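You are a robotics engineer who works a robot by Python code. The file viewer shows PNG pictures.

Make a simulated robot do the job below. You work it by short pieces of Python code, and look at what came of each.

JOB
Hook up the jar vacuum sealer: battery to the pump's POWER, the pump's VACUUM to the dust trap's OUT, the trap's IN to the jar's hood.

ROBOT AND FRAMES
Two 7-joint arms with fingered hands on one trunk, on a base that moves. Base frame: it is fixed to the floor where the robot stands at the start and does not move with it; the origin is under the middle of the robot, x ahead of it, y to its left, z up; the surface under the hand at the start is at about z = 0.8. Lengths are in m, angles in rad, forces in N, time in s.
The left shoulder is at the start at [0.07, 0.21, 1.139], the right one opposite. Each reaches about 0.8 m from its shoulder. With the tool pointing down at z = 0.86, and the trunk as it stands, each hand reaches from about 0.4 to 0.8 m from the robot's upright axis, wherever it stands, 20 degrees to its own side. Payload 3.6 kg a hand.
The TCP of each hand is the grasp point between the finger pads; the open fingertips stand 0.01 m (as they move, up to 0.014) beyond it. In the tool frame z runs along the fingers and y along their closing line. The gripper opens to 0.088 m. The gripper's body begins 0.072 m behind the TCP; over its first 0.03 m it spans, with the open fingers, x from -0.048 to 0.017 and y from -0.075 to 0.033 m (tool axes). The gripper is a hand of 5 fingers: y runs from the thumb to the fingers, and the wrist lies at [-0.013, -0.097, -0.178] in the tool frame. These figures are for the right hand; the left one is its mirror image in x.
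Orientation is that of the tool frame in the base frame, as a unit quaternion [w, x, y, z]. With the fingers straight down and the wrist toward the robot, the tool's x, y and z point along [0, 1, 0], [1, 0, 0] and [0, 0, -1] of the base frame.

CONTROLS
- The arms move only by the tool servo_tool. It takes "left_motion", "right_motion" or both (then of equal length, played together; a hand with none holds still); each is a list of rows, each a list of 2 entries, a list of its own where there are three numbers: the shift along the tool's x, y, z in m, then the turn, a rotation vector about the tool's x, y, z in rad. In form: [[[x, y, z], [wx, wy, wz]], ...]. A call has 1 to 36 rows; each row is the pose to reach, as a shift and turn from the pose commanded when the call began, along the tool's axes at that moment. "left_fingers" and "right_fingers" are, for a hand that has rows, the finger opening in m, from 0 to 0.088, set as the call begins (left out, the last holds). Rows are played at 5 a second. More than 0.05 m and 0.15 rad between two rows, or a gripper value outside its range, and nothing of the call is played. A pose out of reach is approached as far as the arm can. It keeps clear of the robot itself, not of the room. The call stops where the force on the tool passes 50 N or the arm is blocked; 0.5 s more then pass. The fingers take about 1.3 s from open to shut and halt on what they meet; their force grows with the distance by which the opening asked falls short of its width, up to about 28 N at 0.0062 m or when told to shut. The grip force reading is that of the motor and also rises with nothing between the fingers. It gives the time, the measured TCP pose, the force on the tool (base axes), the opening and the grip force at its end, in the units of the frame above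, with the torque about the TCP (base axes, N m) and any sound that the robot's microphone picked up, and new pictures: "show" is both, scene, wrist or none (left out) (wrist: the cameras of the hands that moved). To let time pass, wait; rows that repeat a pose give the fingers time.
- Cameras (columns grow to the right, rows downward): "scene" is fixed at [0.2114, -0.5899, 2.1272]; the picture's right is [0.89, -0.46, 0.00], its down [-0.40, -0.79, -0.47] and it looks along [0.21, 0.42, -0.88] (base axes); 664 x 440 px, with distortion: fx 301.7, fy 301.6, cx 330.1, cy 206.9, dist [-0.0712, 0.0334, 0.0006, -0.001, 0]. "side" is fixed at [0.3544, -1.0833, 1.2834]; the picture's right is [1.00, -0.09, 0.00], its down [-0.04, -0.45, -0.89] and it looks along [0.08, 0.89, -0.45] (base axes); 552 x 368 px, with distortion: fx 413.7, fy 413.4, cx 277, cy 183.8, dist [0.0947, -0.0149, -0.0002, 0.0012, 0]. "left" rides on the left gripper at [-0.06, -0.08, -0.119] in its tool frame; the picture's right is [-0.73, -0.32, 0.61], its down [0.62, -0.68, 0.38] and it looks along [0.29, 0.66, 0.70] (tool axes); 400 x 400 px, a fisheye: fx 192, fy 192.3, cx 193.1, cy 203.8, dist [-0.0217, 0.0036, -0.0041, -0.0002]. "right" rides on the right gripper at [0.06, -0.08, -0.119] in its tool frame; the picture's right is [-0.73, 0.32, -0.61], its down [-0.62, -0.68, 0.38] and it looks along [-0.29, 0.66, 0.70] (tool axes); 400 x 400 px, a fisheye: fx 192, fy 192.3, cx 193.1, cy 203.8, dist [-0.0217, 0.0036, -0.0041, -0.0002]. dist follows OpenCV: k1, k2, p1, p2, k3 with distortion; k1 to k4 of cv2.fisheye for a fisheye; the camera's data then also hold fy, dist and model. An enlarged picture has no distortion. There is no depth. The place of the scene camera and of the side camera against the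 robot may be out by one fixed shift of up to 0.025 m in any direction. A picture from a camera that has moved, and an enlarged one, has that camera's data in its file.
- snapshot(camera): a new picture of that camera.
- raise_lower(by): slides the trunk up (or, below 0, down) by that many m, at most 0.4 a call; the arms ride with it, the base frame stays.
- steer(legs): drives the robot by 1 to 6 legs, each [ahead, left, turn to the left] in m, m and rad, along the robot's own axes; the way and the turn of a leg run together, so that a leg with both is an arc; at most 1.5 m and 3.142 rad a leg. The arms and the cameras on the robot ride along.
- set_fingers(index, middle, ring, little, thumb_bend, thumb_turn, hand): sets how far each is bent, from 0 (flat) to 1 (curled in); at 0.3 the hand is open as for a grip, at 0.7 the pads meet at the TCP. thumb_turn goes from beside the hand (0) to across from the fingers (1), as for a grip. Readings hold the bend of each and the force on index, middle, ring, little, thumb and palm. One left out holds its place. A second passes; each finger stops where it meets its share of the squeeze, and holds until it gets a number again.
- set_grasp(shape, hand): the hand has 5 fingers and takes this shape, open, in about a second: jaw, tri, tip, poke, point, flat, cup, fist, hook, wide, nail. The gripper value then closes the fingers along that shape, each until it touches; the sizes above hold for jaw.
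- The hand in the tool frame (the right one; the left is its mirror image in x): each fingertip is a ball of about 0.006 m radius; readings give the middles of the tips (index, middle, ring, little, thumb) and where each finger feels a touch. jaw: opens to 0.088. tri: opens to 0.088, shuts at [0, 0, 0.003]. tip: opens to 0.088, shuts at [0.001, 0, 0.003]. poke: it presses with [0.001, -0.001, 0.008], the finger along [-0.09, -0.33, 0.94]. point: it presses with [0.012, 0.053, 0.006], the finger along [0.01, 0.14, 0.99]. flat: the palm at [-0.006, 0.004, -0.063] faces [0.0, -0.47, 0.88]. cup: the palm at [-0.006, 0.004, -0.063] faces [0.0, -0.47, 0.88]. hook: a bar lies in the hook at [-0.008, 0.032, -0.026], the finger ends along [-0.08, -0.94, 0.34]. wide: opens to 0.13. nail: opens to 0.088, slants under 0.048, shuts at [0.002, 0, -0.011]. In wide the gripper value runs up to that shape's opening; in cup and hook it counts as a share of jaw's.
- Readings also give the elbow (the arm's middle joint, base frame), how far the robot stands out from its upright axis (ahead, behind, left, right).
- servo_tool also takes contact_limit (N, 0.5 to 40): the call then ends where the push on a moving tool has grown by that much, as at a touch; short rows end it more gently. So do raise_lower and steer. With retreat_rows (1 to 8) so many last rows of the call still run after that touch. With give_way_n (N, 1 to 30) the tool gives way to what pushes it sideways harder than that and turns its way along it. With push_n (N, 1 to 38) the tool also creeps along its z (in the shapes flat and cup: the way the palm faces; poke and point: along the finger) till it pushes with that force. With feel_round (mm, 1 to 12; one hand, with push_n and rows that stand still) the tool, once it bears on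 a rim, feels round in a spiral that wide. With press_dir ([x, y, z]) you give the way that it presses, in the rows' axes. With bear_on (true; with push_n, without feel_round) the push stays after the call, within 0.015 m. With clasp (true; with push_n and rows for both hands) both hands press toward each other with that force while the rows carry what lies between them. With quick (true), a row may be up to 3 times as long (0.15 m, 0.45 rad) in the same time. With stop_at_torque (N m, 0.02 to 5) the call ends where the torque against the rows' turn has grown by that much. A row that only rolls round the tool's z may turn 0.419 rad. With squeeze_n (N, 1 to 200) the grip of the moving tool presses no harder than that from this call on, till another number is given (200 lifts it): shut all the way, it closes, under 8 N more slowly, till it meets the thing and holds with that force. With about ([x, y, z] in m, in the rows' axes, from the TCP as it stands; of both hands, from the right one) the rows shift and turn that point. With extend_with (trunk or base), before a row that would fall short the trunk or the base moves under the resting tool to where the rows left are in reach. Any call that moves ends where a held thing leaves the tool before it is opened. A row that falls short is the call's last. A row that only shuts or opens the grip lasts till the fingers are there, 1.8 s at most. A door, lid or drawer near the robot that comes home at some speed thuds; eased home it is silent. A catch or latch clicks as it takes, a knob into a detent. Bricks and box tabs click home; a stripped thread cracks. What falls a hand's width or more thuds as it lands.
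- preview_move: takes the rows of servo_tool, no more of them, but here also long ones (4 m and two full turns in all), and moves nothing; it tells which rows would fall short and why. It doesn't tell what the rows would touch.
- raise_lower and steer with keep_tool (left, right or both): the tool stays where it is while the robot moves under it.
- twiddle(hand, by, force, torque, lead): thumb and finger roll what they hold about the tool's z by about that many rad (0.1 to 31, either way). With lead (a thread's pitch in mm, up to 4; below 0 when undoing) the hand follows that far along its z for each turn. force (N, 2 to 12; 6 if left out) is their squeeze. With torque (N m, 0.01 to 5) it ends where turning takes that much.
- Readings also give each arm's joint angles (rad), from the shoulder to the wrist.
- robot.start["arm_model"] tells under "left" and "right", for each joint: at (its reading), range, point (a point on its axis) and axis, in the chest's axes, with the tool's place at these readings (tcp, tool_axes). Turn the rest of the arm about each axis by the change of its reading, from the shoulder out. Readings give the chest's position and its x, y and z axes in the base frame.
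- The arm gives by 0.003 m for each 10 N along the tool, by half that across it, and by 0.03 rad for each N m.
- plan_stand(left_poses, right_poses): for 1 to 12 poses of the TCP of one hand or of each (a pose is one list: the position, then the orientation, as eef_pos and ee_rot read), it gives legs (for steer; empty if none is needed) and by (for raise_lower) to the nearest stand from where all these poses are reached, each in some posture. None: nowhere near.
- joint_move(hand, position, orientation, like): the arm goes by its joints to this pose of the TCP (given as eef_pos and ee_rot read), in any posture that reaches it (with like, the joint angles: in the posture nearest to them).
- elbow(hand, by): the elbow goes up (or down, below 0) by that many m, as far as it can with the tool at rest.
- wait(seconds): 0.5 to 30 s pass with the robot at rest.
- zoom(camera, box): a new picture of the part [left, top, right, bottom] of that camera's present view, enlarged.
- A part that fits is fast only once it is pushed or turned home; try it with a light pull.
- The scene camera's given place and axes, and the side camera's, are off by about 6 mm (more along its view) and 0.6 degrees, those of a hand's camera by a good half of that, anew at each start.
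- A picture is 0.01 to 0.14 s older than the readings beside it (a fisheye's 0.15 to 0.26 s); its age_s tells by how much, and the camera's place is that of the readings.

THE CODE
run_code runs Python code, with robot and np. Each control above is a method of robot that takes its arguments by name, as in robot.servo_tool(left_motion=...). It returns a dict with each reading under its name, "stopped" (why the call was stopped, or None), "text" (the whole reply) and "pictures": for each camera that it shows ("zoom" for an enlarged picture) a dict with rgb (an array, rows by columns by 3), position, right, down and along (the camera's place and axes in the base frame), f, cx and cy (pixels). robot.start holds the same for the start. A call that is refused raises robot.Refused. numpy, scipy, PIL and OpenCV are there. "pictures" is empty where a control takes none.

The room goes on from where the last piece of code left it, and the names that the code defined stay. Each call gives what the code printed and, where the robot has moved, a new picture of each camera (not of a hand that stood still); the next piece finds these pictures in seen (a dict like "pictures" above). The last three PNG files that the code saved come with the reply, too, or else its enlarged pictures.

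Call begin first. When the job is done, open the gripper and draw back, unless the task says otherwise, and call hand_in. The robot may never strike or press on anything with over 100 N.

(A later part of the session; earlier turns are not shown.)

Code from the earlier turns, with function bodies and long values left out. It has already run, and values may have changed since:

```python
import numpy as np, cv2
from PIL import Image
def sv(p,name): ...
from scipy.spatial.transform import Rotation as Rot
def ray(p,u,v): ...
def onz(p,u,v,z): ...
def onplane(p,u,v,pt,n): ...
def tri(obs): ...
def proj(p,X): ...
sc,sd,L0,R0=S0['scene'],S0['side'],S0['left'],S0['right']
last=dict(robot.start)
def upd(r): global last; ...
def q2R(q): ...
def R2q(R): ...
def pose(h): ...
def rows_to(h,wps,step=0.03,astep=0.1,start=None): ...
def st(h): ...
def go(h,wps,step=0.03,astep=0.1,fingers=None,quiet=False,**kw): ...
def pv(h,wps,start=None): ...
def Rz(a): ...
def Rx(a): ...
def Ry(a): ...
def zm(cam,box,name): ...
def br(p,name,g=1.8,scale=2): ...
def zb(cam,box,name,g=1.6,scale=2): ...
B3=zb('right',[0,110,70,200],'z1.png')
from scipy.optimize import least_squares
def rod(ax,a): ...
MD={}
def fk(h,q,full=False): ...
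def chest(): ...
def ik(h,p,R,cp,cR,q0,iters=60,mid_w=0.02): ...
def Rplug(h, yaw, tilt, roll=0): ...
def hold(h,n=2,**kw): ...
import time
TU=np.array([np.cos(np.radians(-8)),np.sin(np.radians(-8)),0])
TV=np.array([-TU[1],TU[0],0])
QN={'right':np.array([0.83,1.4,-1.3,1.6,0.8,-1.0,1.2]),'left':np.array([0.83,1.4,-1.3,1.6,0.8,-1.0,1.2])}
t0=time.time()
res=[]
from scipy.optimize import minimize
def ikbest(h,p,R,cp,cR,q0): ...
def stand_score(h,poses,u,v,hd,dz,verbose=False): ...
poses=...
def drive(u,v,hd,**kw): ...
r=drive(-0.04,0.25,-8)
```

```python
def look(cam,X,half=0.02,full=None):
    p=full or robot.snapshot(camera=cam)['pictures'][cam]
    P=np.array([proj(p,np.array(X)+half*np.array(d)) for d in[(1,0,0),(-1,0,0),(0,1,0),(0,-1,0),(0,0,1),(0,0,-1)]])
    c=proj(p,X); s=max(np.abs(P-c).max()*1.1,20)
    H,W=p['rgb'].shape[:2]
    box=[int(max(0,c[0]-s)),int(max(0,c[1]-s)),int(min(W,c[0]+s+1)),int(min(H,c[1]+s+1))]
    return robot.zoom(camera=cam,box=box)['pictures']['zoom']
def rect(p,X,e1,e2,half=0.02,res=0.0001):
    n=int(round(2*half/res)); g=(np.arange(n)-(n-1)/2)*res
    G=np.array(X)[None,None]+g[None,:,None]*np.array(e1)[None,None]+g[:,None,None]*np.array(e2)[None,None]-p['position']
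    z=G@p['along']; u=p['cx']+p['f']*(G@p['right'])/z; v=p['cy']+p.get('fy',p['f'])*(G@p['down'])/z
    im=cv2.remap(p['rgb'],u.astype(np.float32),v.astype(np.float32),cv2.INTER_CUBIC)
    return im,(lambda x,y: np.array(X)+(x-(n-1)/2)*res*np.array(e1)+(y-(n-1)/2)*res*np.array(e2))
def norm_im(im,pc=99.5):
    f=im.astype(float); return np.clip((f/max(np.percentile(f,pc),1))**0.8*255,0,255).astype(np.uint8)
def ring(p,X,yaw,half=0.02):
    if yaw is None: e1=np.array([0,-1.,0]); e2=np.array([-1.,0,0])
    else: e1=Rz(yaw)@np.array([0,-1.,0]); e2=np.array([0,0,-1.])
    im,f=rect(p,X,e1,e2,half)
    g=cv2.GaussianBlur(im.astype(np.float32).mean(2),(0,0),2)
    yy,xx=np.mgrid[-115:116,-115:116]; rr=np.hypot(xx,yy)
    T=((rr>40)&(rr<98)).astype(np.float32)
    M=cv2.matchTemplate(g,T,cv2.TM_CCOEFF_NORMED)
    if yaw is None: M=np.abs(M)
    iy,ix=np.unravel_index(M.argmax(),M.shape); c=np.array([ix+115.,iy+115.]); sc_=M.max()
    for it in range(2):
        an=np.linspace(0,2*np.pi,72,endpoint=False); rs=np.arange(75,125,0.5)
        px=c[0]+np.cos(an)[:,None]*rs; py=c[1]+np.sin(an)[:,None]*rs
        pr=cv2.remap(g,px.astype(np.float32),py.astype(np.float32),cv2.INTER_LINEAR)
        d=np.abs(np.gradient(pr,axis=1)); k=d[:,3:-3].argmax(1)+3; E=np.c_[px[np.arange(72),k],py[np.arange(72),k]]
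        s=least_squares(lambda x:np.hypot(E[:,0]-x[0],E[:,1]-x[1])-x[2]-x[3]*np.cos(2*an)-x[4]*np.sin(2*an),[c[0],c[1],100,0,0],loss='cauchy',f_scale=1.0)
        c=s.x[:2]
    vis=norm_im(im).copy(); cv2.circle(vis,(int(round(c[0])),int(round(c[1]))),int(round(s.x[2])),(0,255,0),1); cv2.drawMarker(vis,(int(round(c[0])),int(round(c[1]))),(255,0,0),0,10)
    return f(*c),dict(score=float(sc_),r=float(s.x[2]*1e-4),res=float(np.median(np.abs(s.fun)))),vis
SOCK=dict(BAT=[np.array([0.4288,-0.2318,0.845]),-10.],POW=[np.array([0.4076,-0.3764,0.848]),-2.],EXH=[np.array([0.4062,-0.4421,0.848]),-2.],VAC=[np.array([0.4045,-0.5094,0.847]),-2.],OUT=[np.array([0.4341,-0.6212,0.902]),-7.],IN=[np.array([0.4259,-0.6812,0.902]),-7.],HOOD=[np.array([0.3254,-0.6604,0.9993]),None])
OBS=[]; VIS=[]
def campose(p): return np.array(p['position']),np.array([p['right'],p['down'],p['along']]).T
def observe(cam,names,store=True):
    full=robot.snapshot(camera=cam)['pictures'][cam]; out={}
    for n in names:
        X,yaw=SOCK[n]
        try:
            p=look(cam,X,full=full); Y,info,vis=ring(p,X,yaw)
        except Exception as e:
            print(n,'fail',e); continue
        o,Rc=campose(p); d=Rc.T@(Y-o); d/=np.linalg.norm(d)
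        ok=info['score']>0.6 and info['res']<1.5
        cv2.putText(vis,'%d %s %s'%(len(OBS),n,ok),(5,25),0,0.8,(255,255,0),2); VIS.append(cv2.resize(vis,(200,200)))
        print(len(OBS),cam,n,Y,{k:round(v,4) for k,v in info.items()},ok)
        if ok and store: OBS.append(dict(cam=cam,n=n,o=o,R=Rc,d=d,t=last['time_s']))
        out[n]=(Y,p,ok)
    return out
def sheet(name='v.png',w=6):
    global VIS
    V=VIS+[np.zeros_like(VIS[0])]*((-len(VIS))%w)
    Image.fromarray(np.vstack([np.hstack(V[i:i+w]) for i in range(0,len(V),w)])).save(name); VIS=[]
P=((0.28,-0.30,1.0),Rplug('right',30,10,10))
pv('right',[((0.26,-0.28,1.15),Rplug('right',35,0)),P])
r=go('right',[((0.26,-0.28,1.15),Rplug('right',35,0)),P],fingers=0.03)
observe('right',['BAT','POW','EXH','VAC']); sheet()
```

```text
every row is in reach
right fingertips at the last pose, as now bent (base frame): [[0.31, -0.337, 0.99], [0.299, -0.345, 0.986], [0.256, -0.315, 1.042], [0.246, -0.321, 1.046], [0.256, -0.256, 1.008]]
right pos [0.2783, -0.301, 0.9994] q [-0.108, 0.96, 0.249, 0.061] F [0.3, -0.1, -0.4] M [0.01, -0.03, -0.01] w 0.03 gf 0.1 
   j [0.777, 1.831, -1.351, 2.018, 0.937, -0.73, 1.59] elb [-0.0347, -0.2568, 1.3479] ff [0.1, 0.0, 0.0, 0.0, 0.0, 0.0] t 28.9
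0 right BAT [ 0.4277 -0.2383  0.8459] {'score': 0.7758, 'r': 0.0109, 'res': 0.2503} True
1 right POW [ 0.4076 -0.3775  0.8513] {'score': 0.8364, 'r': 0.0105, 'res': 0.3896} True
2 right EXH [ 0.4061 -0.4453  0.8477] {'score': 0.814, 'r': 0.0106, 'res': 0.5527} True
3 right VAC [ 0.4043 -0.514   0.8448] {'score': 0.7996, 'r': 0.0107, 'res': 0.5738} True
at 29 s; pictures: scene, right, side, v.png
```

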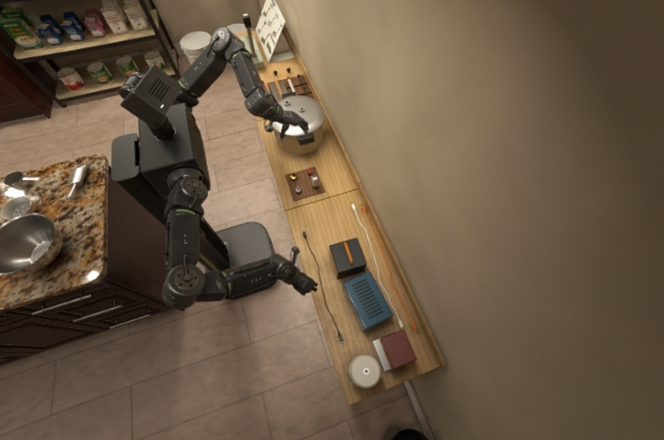

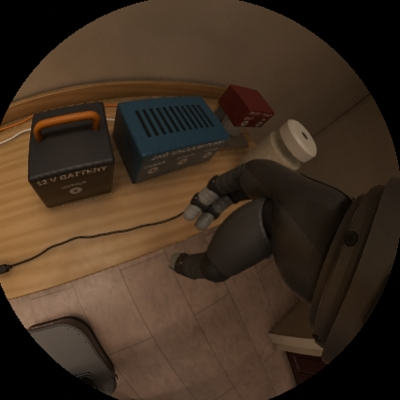

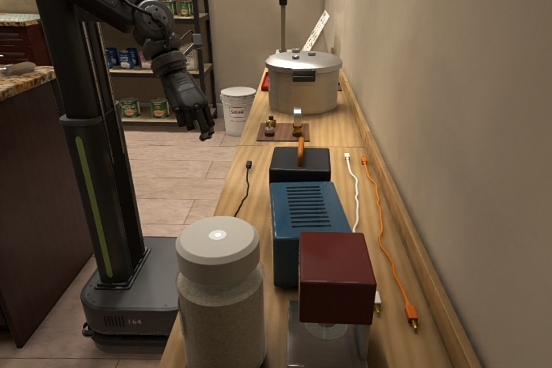

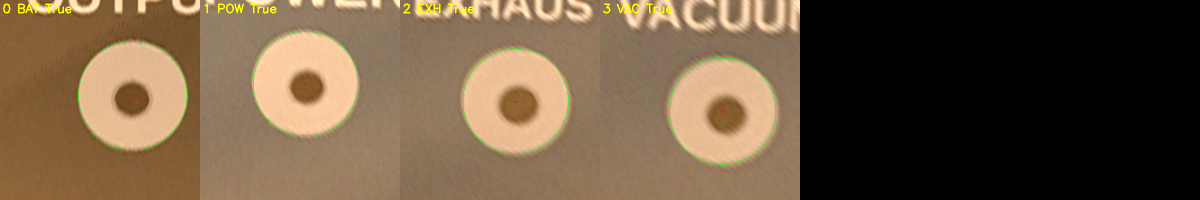

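```python
views=[((0.30,-0.42,0.92),Rplug('right',20,15,25),['BAT','POW','EXH','VAC']),
((0.31,-0.38,0.88),Rplug('right',5,12,30),['BAT','POW','EXH','VAC']),
((0.33,-0.24,0.87),Rplug('right',-10,12,25),['BAT','POW']),
((0.33,-0.25,0.88),Rplug('right',10,12,0),['BAT','POW']),
((0.30,-0.25,0.90),Rplug('right',60,0,0),['BAT','POW','EXH']),
((0.32,-0.33,0.90),Rplug('right',80,0,-20),['BAT','POW']),
((0.30,-0.10,0.92),Rplug('right',30,5,10),['BAT','POW'])]
for p,R,names in views:
    r=go('right',(p,R),step=0.04,astep=0.12)
    if 'out of reach' in r['text']: print('SHORT')
    upd(robot.wait(seconds=0.5))
    observe('right',names)
sheet()
```

```text
right pos [0.3035, -0.4173, 0.9228] q [-0.234, 0.958, 0.14, 0.09] F [0.2, 0.7, 0.6] M [0.02, 0.03, 0.02] w 0.03 gf 0.1 
   j [0.733, 1.464, -1.321, 1.129, 1.803, -0.702, 0.792] elb [0.0421, -0.2656, 1.2667] ff [0.0, 0.1, 0.1, 0.0, 0.1, 0.1] t 30.3
4 right BAT [ 0.4272 -0.2409  0.854 ] {'score': 0.8169, 'r': 0.0106, 'res': 0.7491} True
5 right POW [ 0.4075 -0.3797  0.8398] {'score': 0.213, 'r': 0.0107, 'res': 8.2788} False
5 right EXH [ 0.406  -0.4466  0.8573] {'score': 0.8405, 'r': 0.0102, 'res': 0.3187} True
6 right VAC [ 0.4044 -0.5121  0.8541] {'score': 0.8695, 'r': 0.0104, 'res': 0.3242} True
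right pos [0.3084, -0.3794, 0.8807] q [-0.26, 0.962, 0.016, 0.087] F [0.0, 0.9, 0.4] M [-0.02, 0.0, -0.01] w 0.03 gf 0.1 
   j [0.717, 1.395, -1.367, 1.183, 1.63, -0.719, 1.237] elb [0.0524, -0.2643, 1.2518] ff [0.0, 0.2, 0.1, 0.0, 0.1, 0.0] t 32.0
7 right BAT [ 0.4278 -0.2375  0.8505] {'score': 0.8068, 'r': 0.0108, 'res': 0.8084} True
8 right POW [ 0.4074 -0.3819  0.8584] {'score': 0.6682, 'r': 0.01, 'res': 0.3491} True
9 right EXH [ 0.406  -0.4468  0.8545] {'score': 0.8632, 'r': 0.0103, 'res': 0.2788} True
10 right VAC [ 0.4043 -0.5141  0.851 ] {'score': 0.8213, 'r': 0.0106, 'res': 0.2315} True
right pos [0.3259, -0.2388, 0.8692] q [-0.206, 0.964, -0.107, 0.126] F [-0.1, -0.2, 0.1] M [0.01, 0.01, -0.01] w 0.03 gf 0.2 
   j [0.812, 1.398, -1.525, 1.772, 0.901, -0.899, 2.419] elb [0.0558, -0.2648, 1.2491] ff [0.1, 0.1, 0.1, 0.1, 0.0, 0.1] t 33.9
11 right BAT [ 0.4269 -0.2426  0.8492] {'score': 0.5353, 'r': 0.011, 'res': 0.3309} False
11 right POW [ 0.4076 -0.3771  0.8584] {'score': 0.6554, 'r': 0.0102, 'res': 0.5246} True
right pos [0.3333, -0.2507, 0.8818] q [-0.009, 0.991, 0.088, 0.104] F [-0.4, 0.5, 0.2] M [0.02, 0.0, 0.02] w 0.03 gf 0.2 
   j [0.782, 1.354, -1.562, 1.899, 0.351, -1.154, 2.426] elb [0.0606, -0.2652, 1.2439] ff [0.0, 0.0, 0.1, 0.0, 0.0, 0.0] t 35.9
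12 right BAT [ 0.4268 -0.2429  0.8513] {'score': 0.4695, 'r': 0.0109, 'res': 0.389} False
12 right POW [ 0.4077 -0.3724  0.8574] {'score': 0.8192, 'r': 0.0102, 'res': 0.5139} True
right pos [0.2992, -0.2507, 0.8994] q [-0.001, 0.867, 0.498, -0.003] F [0.7, 0.3, -0.4] M [0.02, -0.01, -0.01] w 0.03 gf 0.1 
   j [0.75, 1.583, -1.588, 1.972, 0.211, -0.635, 1.686] elb [0.0122, -0.2704, 1.2853] ff [0.0, 0.0, 0.0, 0.0, 0.1, 0.0] t 38.7
13 right BAT [ 0.4274 -0.2398  0.8516] {'score': 0.7829, 'r': 0.0108, 'res': 0.2238} True
14 right POW [ 0.4074 -0.3813  0.8396] {'score': 0.2299, 'r': 0.0106, 'res': 5.9612} False
14 right EXH [ 0.4063 -0.4396  0.856 ] {'score': 0.3107, 'r': 0.0101, 'res': 10.4276} False
right pos [0.3208, -0.3281, 0.9001] q [0.133, 0.755, 0.633, 0.111] F [-0.5, -0.4, -0.3] M [-0.04, 0.01, -0.01] w 0.03 gf 0.0 
   j [1.682, 1.646, -2.573, 1.634, -1.461, -0.316, 2.99] elb [-0.0079, -0.2653, 1.2615] ff [0.0, 0.1, 0.0, 0.0, 0.1, 0.0] t 42.4
14 right BAT [ 0.4279 -0.237   0.8489] {'score': 0.7498, 'r': 0.011, 'res': 0.2639} True
15 right POW [ 0.4075 -0.3791  0.8473] {'score': 0.7947, 'r': 0.0107, 'res': 0.2611} True
right pos [0.3014, -0.1014, 0.9206] q [-0.091, 0.962, 0.256, 0.02] F [-0.1, -0.3, 0.7] M [-0.01, -0.04, -0.02] w 0.03 gf 0.0 
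   j [1.265, 1.328, -1.995, 2.332, 0.504, -1.333, 2.26] elb [0.0879, -0.2641, 1.2477] ff [0.1, 0.0, 0.1, 0.0, 0.1, 0.0] t 45.4
16 right BAT [ 0.4274 -0.2399  0.853 ] {'score': 0.8214, 'r': 0.0106, 'res': 0.426} True
17 right POW [ 0.408  -0.365   0.8578] {'score': 0.3288, 'r': 0.0097, 'res': 3.636} False
at 46 s; pictures: scene, right, side, v.png
```

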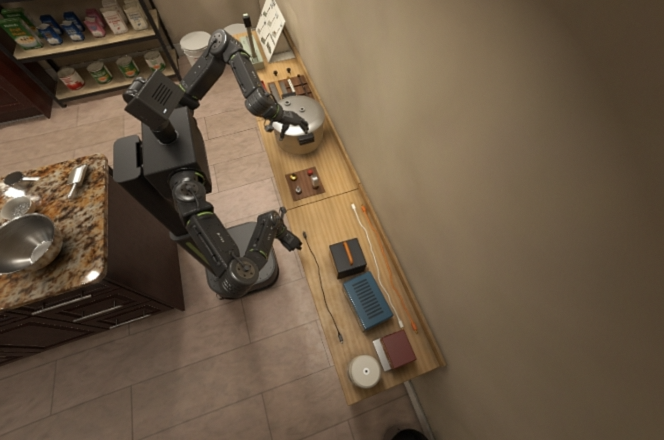

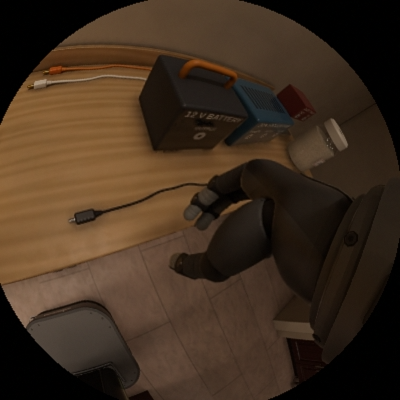

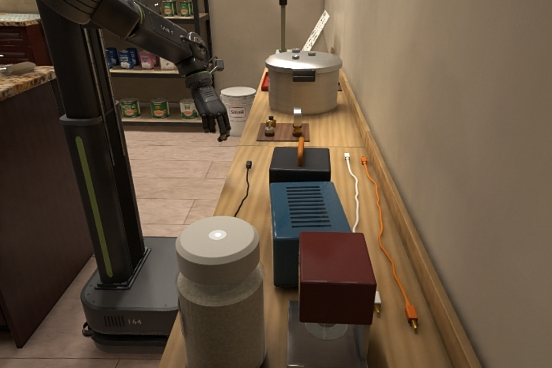

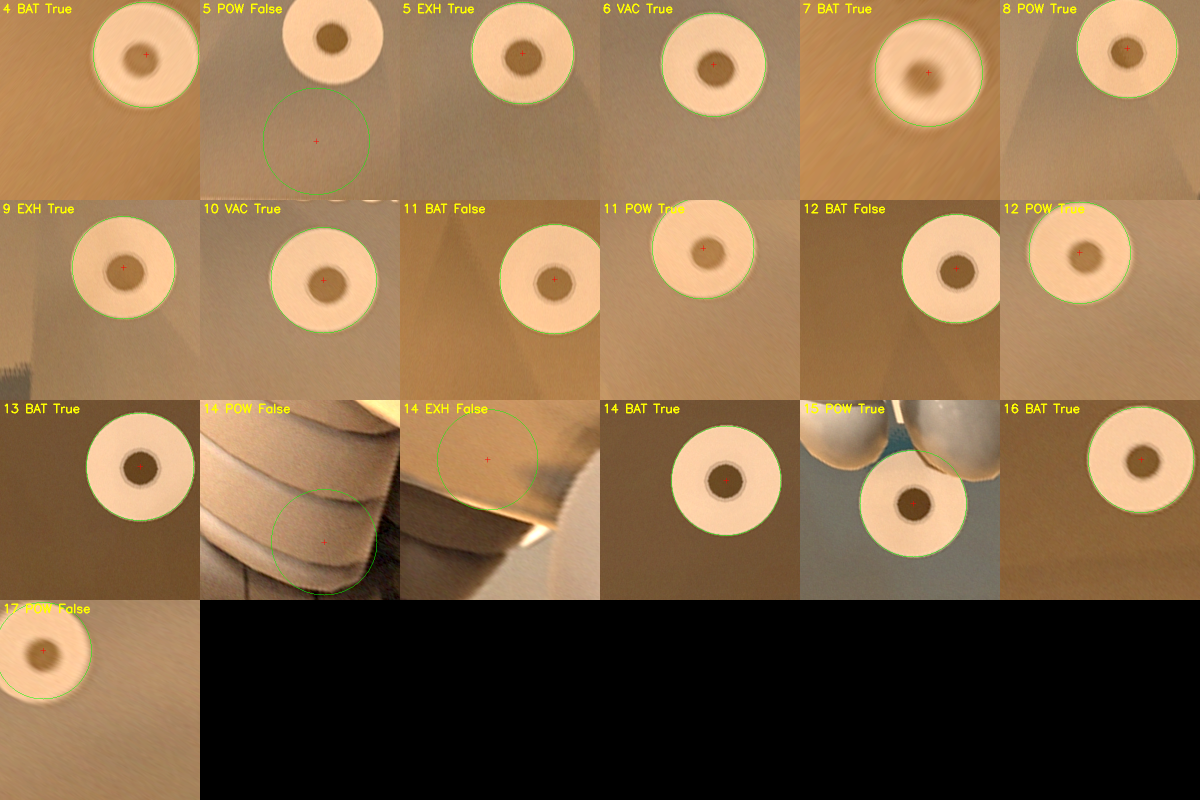

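```python
CAL={'right':np.zeros(6),'left':np.zeros(6)}
def ba(obs,free=('right','left'),verbose=True):
    names=sorted(set(o['n'] for o in obs)); cams=[c for c in free if any(o['cam']==c for o in obs)]
    x0=np.r_[np.concatenate([CAL[c] for c in cams]) if cams else [],np.concatenate([SOCK[n][0] for n in names])]
    def res(x,ret=False):
        cal=dict(CAL); 
        for i,c in enumerate(cams): cal[c]=x[6*i:6*i+6]
        P={n:x[6*len(cams)+3*i:6*len(cams)+3*i+3] for i,n in enumerate(names)}
        out=[]
        for o in obs:
            c=cal.get(o['cam'],np.zeros(6)); oo=o['o']+o['R']@c[:3]; d=o['R']@Rot.from_rotvec(c[3:]).apply(o['d'])
            v=P[o['n']]-oo; e=v-d*(v@d); out.append(e/(0.0004+0.002*np.linalg.norm(v)))
        if ret: return cal,P,np.array(out)
        return np.r_[np.ravel(out),np.concatenate([np.r_[cal[c][:3]/0.003,cal[c][3:]/0.006] for c in cams]) if cams else []]
    s=least_squares(res,x0,loss='soft_l1',x_scale=0.001)
    cal,P,e=res(s.x,True)
    cov=np.linalg.inv(s.jac.T@s.jac); sd_=np.sqrt(np.diag(cov))
    if verbose:
        for i,c in enumerate(cams): print(c,cal[c],'sd',sd_[6*i:6*i+6])
        for i,n in enumerate(names): print(n,P[n],'sd',sd_[6*len(cams)+3*i:6*len(cams)+3*i+3])
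        print('res',np.linalg.norm(e,axis=1).round(1))
    return cal,P
cal,P=ba(OBS)
```

```text
right [0.0013 0.0037 0.0038 0.0037 0.0036 0.003 ] sd [0.0024 0.0016 0.0025 0.0047 0.0042 0.0047]
BAT [ 0.4225 -0.2422  0.8517] sd [0.0017 0.0012 0.0026]
EXH [ 0.4054 -0.4504  0.8425] sd [0.0023 0.0021 0.0044]
POW [ 0.4057 -0.3819  0.8482] sd [0.0017 0.0012 0.0023]
VAC [ 0.4022 -0.5176  0.8429] sd [0.0026 0.0038 0.0054]
res [1.9 1.1 1.  1.  1.6 1.4 1.4 1.2 0.4 0.3 0.5 0.5 0.7 1.4 0.2 0.6 0.9]
at 46 s; pictures: none, as the robot has not moved
```

```python
cal,P=ba(OBS[4:])
CAL['right']=cal['right']
for n in P: SOCK[n][0]=P[n]
def fix(p,cam):
    c=CAL.get(cam,np.zeros(6)); o,R=campose(p); q=dict(p); R2_=R@Rot.from_rotvec(c[3:]).as_matrix()
    q['position']=o+R@c[:3]; q['right'],q['down'],q['along']=R2_.T; return q
def topview(cam,X,half=0.04,res=0.0001,name=None,yaw=0,grid=True):
    p=fix(look(cam,X,half),cam)
    e1=Rz(yaw)@np.array([0,-1.,0]); e2=Rz(yaw)@np.array([-1.,0,0])
    im,f=rect(p,X,e1,e2,half,res); im=norm_im(im)
    if name: Image.fromarray(im).save(name)
    return p,f,im
Xp=np.array([0.385,-0.045,0.807])
T1=topview('right',Xp,name='t1.png')
r=go('right',((0.383,-0.047,0.87),Rplug('right',88,12,0)),step=0.04,astep=0.12); upd(robot.wait(seconds=0.5))
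T2=topview('right',Xp,name='t2.png')
```

```text
right [ 0.0005  0.0011  0.0034 -0.0053  0.0046 -0.0019] sd [0.0023 0.0018 0.0024 0.0058 0.0058 0.0046]
BAT [ 0.4235 -0.2416  0.8511] sd [0.0016 0.0013 0.0025]
EXH [ 0.4061 -0.4495  0.844 ] sd [0.003  0.0029 0.0078]
POW [ 0.4069 -0.3823  0.8475] sd [0.0018 0.0012 0.0022]
VAC [ 0.4024 -0.515   0.846 ] sd [0.0028 0.0044 0.0067]
res [0.9 0.7 0.6 1.3 0.4 0.6 0.6 0.4 0.4 1.1 0.6 0.8 0.5]
right pos [0.3812, -0.0466, 0.8702] q [-0.076, 0.716, 0.689, 0.078] F [-0.8, -0.5, 0.3] M [-0.06, -0.02, 0.01] w 0.03 gf 0.0 
   j [1.3, 1.182, -2.145, 2.011, 0.131, -0.524, 1.737] elb [0.1268, -0.2516, 1.2372] ff [0.0, 0.0, 0.1, 0.1, 0.0, 0.0] t 48.3
at 49 s; pictures: scene, right, side, t1.png, t2.png
```

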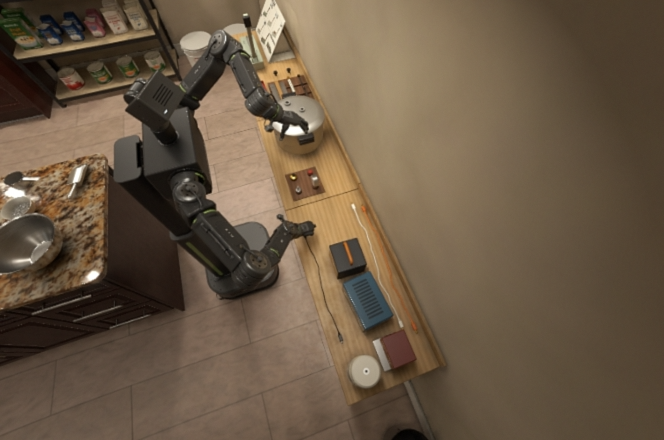

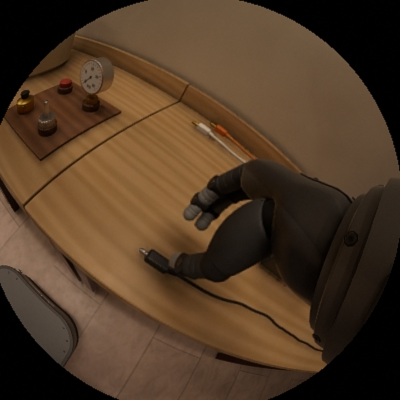

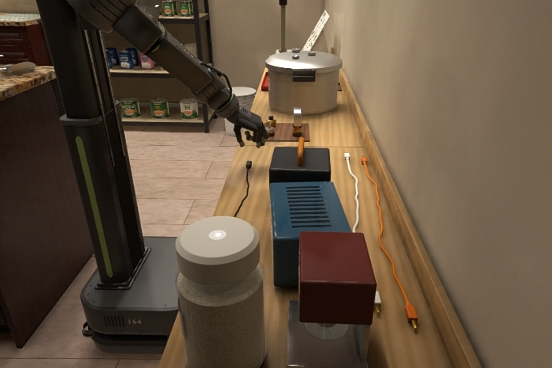

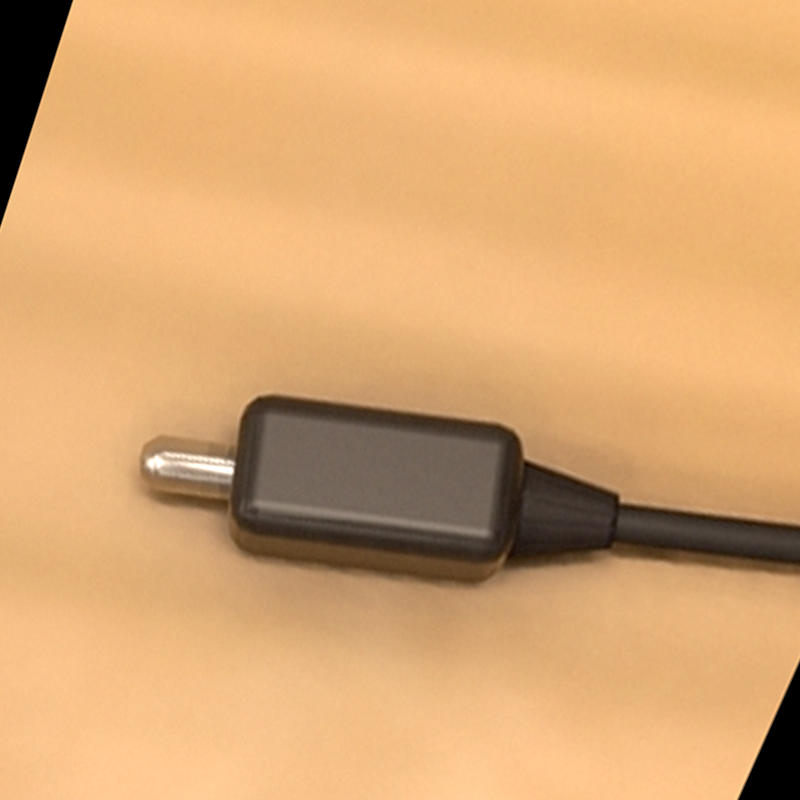

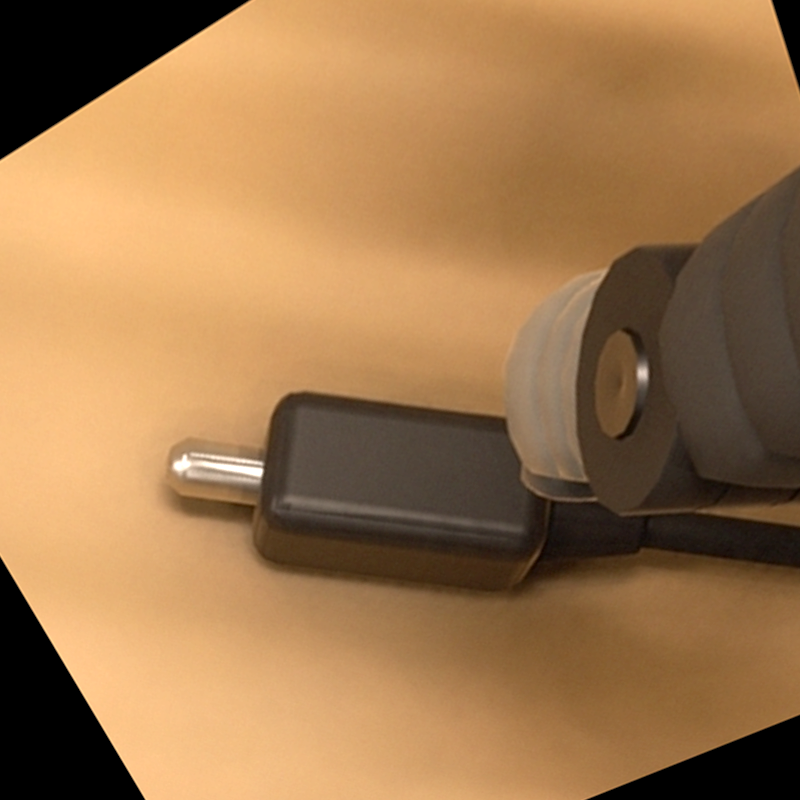

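```python
def dirv(y): return np.array([np.cos(np.radians(y)),np.sin(np.radians(y)),0])
def settle(h,p,R,n=2,tol=0.0006):
    for i in range(n):
        pp,RR=pose(h)
        if np.linalg.norm(pp-p)<tol and Rot.from_matrix(RR.T@R).magnitude()<0.008: break
        go(h,(p,R),quiet=True)
yawp=84; C=np.array([0.3763,-0.0445,0.807]); Rg=Rplug('right',yawp,10)
G=C-0.0035*dirv(yawp)
go('right',(G+[0,0,0.025],Rg),step=0.015,fingers=0.032,quiet=True); settle('right',G+[0,0,0.025],Rg); st('right')
T3=topview('right',C,name='t1.png')
r=go('right',(G+[0,0,-0.003],Rg),step=0.002,contact_limit=2.5)
print(last['right_fingertips'])
T4=topview('right',C,name='t2.png')
```

```text
right pos [0.3761, -0.0476, 0.8329] q [-0.057, 0.74, 0.667, 0.064] F [0.1, 0.5, -0.1] M [0.01, 0.0, 0.01] w 0.0321 gf 0.1 
   j [1.129, 1.115, -2.066, 1.941, -0.014, -0.618, 1.874] elb [0.1319, -0.242, 1.2072] ff [0.0, 0.0, 0.0, 0.1, 0.0, 0.0] t 51.4
STOPPED stopped in row 13 (right hand): the force on the tool changed by as much as was asked; the commanded pose now lies on the row's line, as far along as the tool got
right pos [0.3762, -0.0471, 0.8111] q [-0.057, 0.74, 0.667, 0.065] F [-0.3, 1.2, 2.2] M [0.01, -0.03, 0.03] w 0.032 gf 0.0 
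   j [1.058, 1.077, -2.033, 1.871, -0.073, -0.599, 1.92] elb [0.1423, -0.238, 1.1933] ff [0.1, 2.1, 0.0, 0.0, 0.0, 0.0] t 54.5
[[0.0071, 0.0219, 0.0025], [-0.0079, 0.0211, 0.0027], [-0.0212, -0.0055, -0.0469], [-0.0309, -0.0069, -0.0522], [-0.0001, -0.0233, 0.0015]]
at 54 s; pictures: scene, right, side, t1.png, t2.png
```

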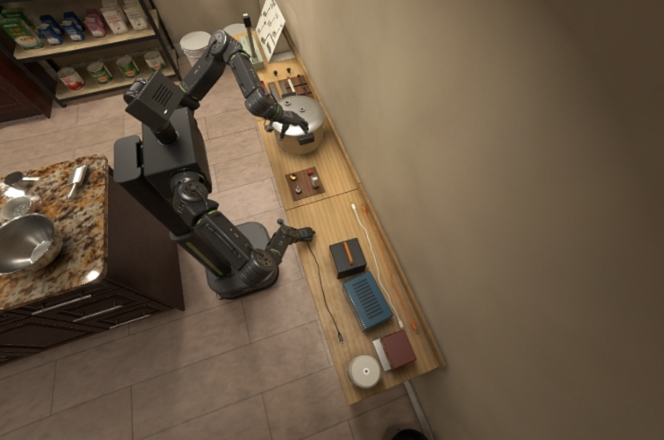

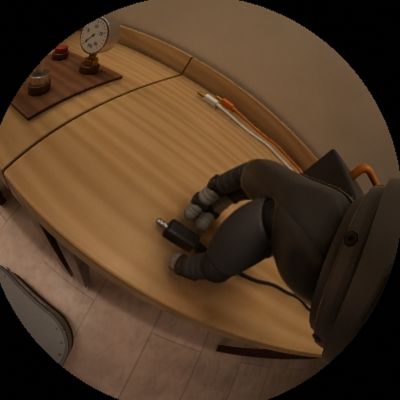

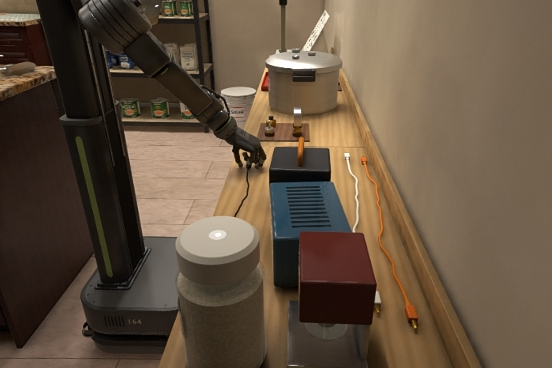

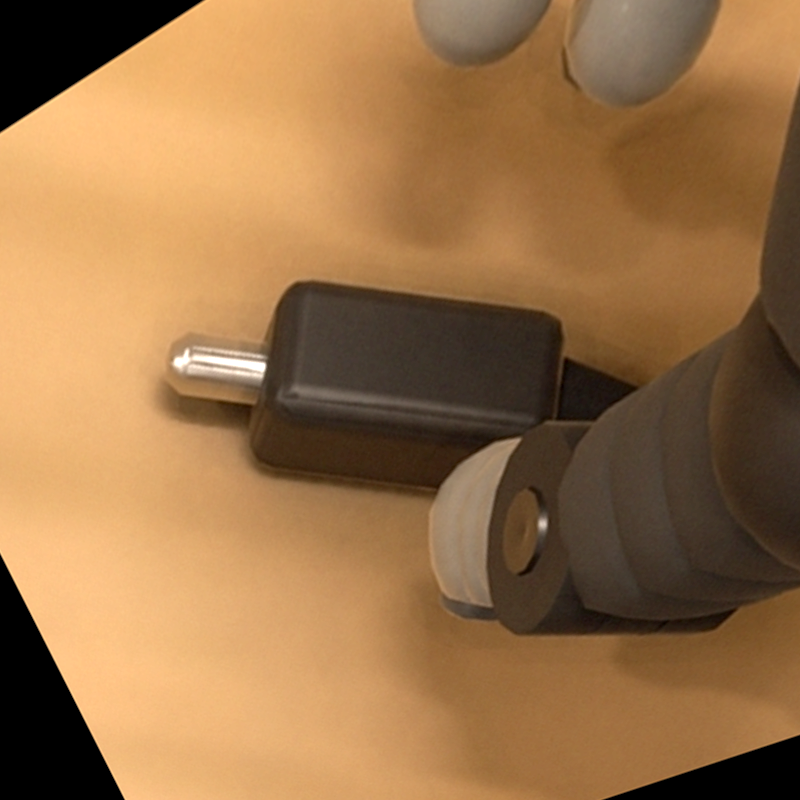

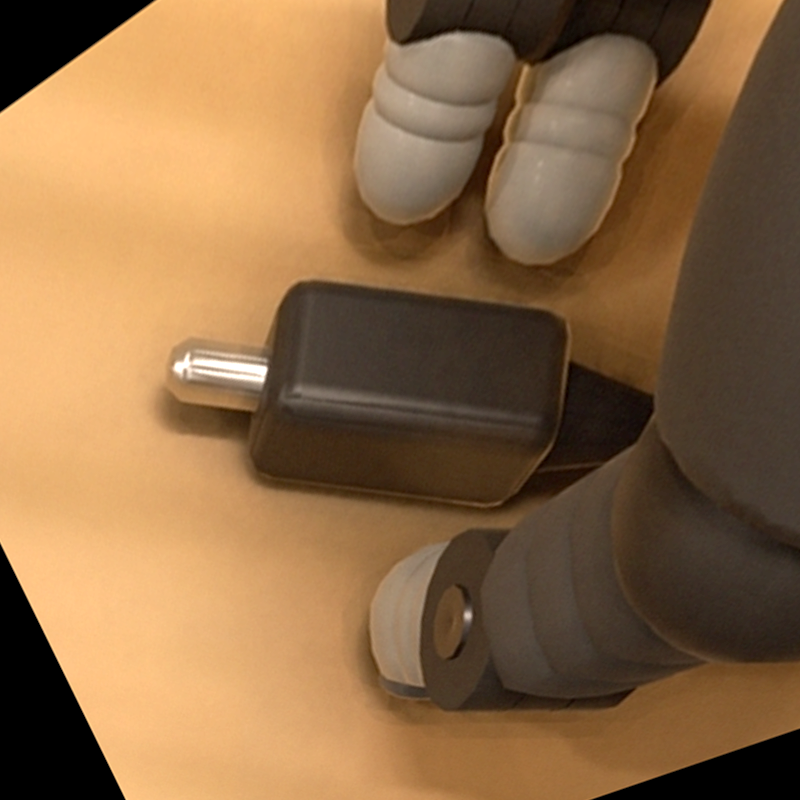

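```python
p,_=pose('right')
G2=np.array([p[0],p[1],0.8118])+0.0015*dirv(yawp)
go('right',(G2,Rg),quiet=True)
hold('right',6,fingers=0.0,squeeze_n=20); st('right'); print(last['right_fingertips'])
T4=topview('right',C,name='t1.png')
p,R=pose('right')
go('right',(p+[0,0,0.035],R),step=0.008)
print(last['right_fingertips'])
T5=topview('right',C+[0,0,0.035],name='t2.png')
```

```text
right pos [0.3748, -0.0472, 0.8104] q [-0.062, 0.741, 0.666, 0.063] F [0.5, 0.0, -0.4] M [-0.02, -0.02, 0.01] w 0.0085 gf 20.1 
   j [1.065, 1.075, -2.037, 1.873, -0.054, -0.595, 1.911] elb [0.1417, -0.2365, 1.195] ff [8.6, 11.9, 0.0, 0.0, 19.4, 0.0] t 57.7
[[0.0063, 0.0101, 0.0031], [-0.0054, 0.0089, 0.0034], [-0.021, -0.0063, -0.053], [-0.0302, -0.0065, -0.0584], [0.0011, -0.0112, 0.0021]]
right pos [0.3747, -0.0483, 0.8465] q [-0.062, 0.741, 0.666, 0.063] F [-0.3, -0.2, 0.4] M [0.0, -0.03, 0.02] w 0.0081 gf 19.6 
   j [1.154, 1.143, -2.054, 1.981, 0.054, -0.627, 1.81] elb [0.129, -0.2468, 1.2133] ff [7.8, 11.6, 0.1, 0.0, 19.6, 0.1] t 59.4
[[0.0077, 0.0099, 0.0031], [-0.004, 0.0098, 0.0027], [-0.0211, -0.0042, -0.0554], [-0.0315, -0.0046, -0.0585], [0.0011, -0.0112, 0.0021]]
at 59 s; pictures: scene, right, side, t1.png, t2.png
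```

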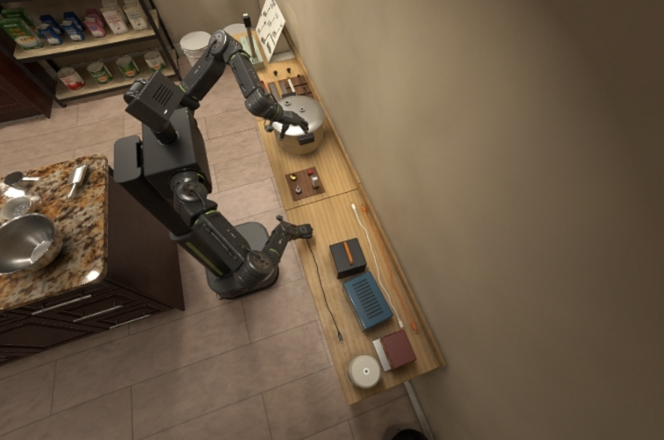

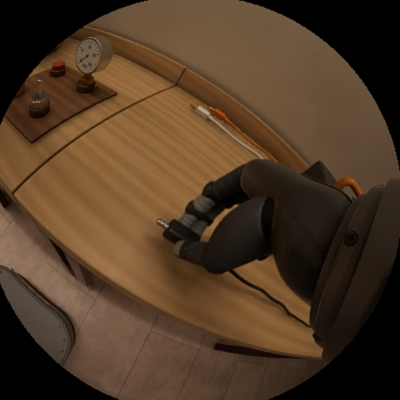

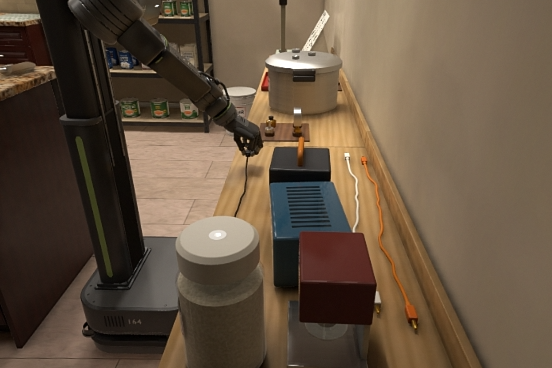

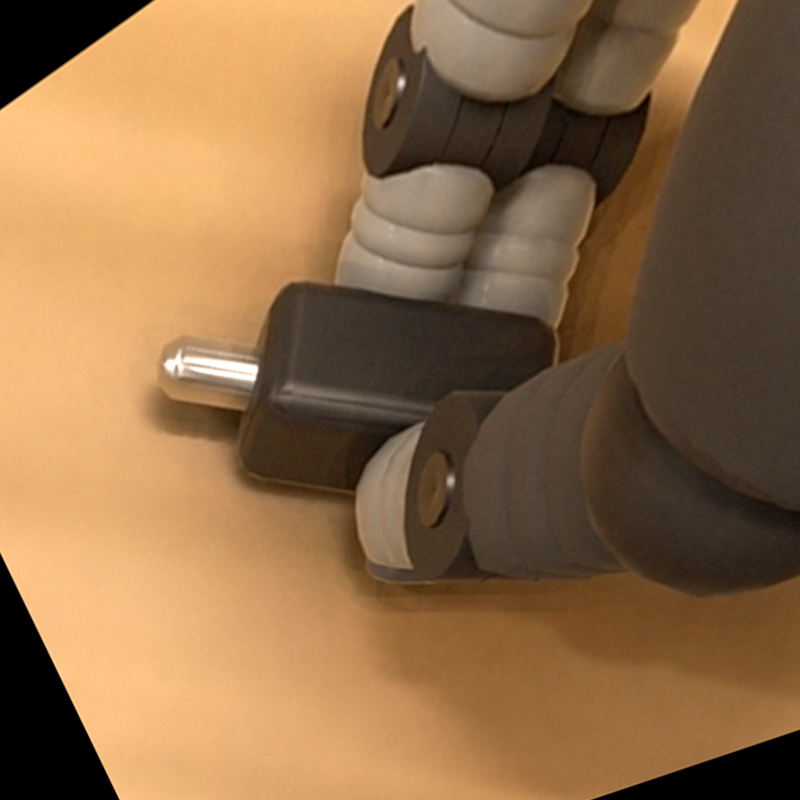

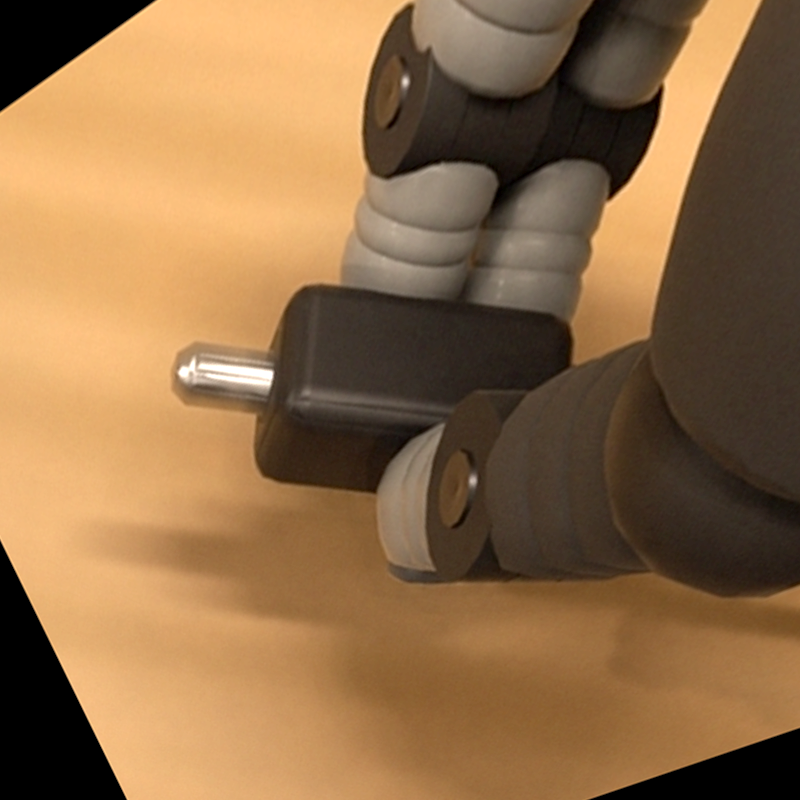

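```python
def pt_on(T,x,y,z):
    p,f,_=T; X=f(x,y); o=p['position']; return o+(X-o)*(z-o[2])/(X[2]-o[2])
p,R=pose('right')
tipw=pt_on(T5,172,373,0.808+0.0361); basew=pt_on(T5,272,383,0.808+0.0361)
TIP=R.T@(tipw-p); AX=R.T@dirv(85); print(tipw,basew,TIP,AX)
# hand pose for a wanted tip position and axis
def pose_for(h,tipw,axis,roll,TIP,AX):
    axis=np.array(axis,float)/np.linalg.norm(axis)
    yaw=np.degrees(np.arctan2(axis[1],axis[0]))
    R=Rplug(h,yaw,10,roll)
    a=R@AX; v=np.cross(a,axis); ang=np.arctan2(np.linalg.norm(v),a@axis)
    R=Rot.from_rotvec(v/max(np.linalg.norm(v),1e-9)*ang).as_matrix()@R
    return np.array(tipw)-R@TIP,R
nB=dirv(-10.5)
Pp=pose_for('right',SOCK['BAT'][0]-0.03*nB,nB,20,TIP,AX); print(Pp)
mid=((0.365,-0.14,0.87),Rplug('right',40,10,10))
pv('right',[mid,Pp])
r=go('right',[mid,Pp],step=0.012,astep=0.07); upd(robot.wait(seconds=0.5))
o=observe('right',['BAT'])
Z=zb('right',[110,150,230,270],'z1.png')
```

```text
[ 0.3777 -0.0215  0.8441] [ 0.3767 -0.0313  0.8441] [0.0262 0.0002 0.0071] [ 0.9842 -0.0185  0.176 ]
(array([ 0.3675, -0.2314,  0.8536]), array([[ 0.9536, -0.1894,  0.2338],
       [-0.2554, -0.9204,  0.296 ],
       [ 0.1592, -0.342 , -0.9261]]))
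every row is in reach
right fingertips at the last pose, as now bent (base frame): [[0.375, -0.241, 0.849], [0.364, -0.237, 0.847], [0.336, -0.238, 0.902], [0.326, -0.236, 0.905], [0.372, -0.22, 0.856]]
right pos [0.3694, -0.2309, 0.8541] q [-0.163, 0.975, -0.112, 0.103] F [-0.1, 0.5, -0.7] M [-0.01, -0.03, 0.0] w 0.0086 gf 14.1 
   j [1.201, 1.243, -1.895, 1.695, 0.937, -1.019, 2.494] elb [0.1085, -0.2527, 1.2322] ff [5.5, 6.8, 0.1, 0.1, 12.3, 0.0] t 65.2
17 right BAT [ 0.4239 -0.2398  0.8617] {'score': 0.6548, 'r': 0.0098, 'res': 0.5374} True
at 66 s; pictures: scene, right, side, z1.png
```

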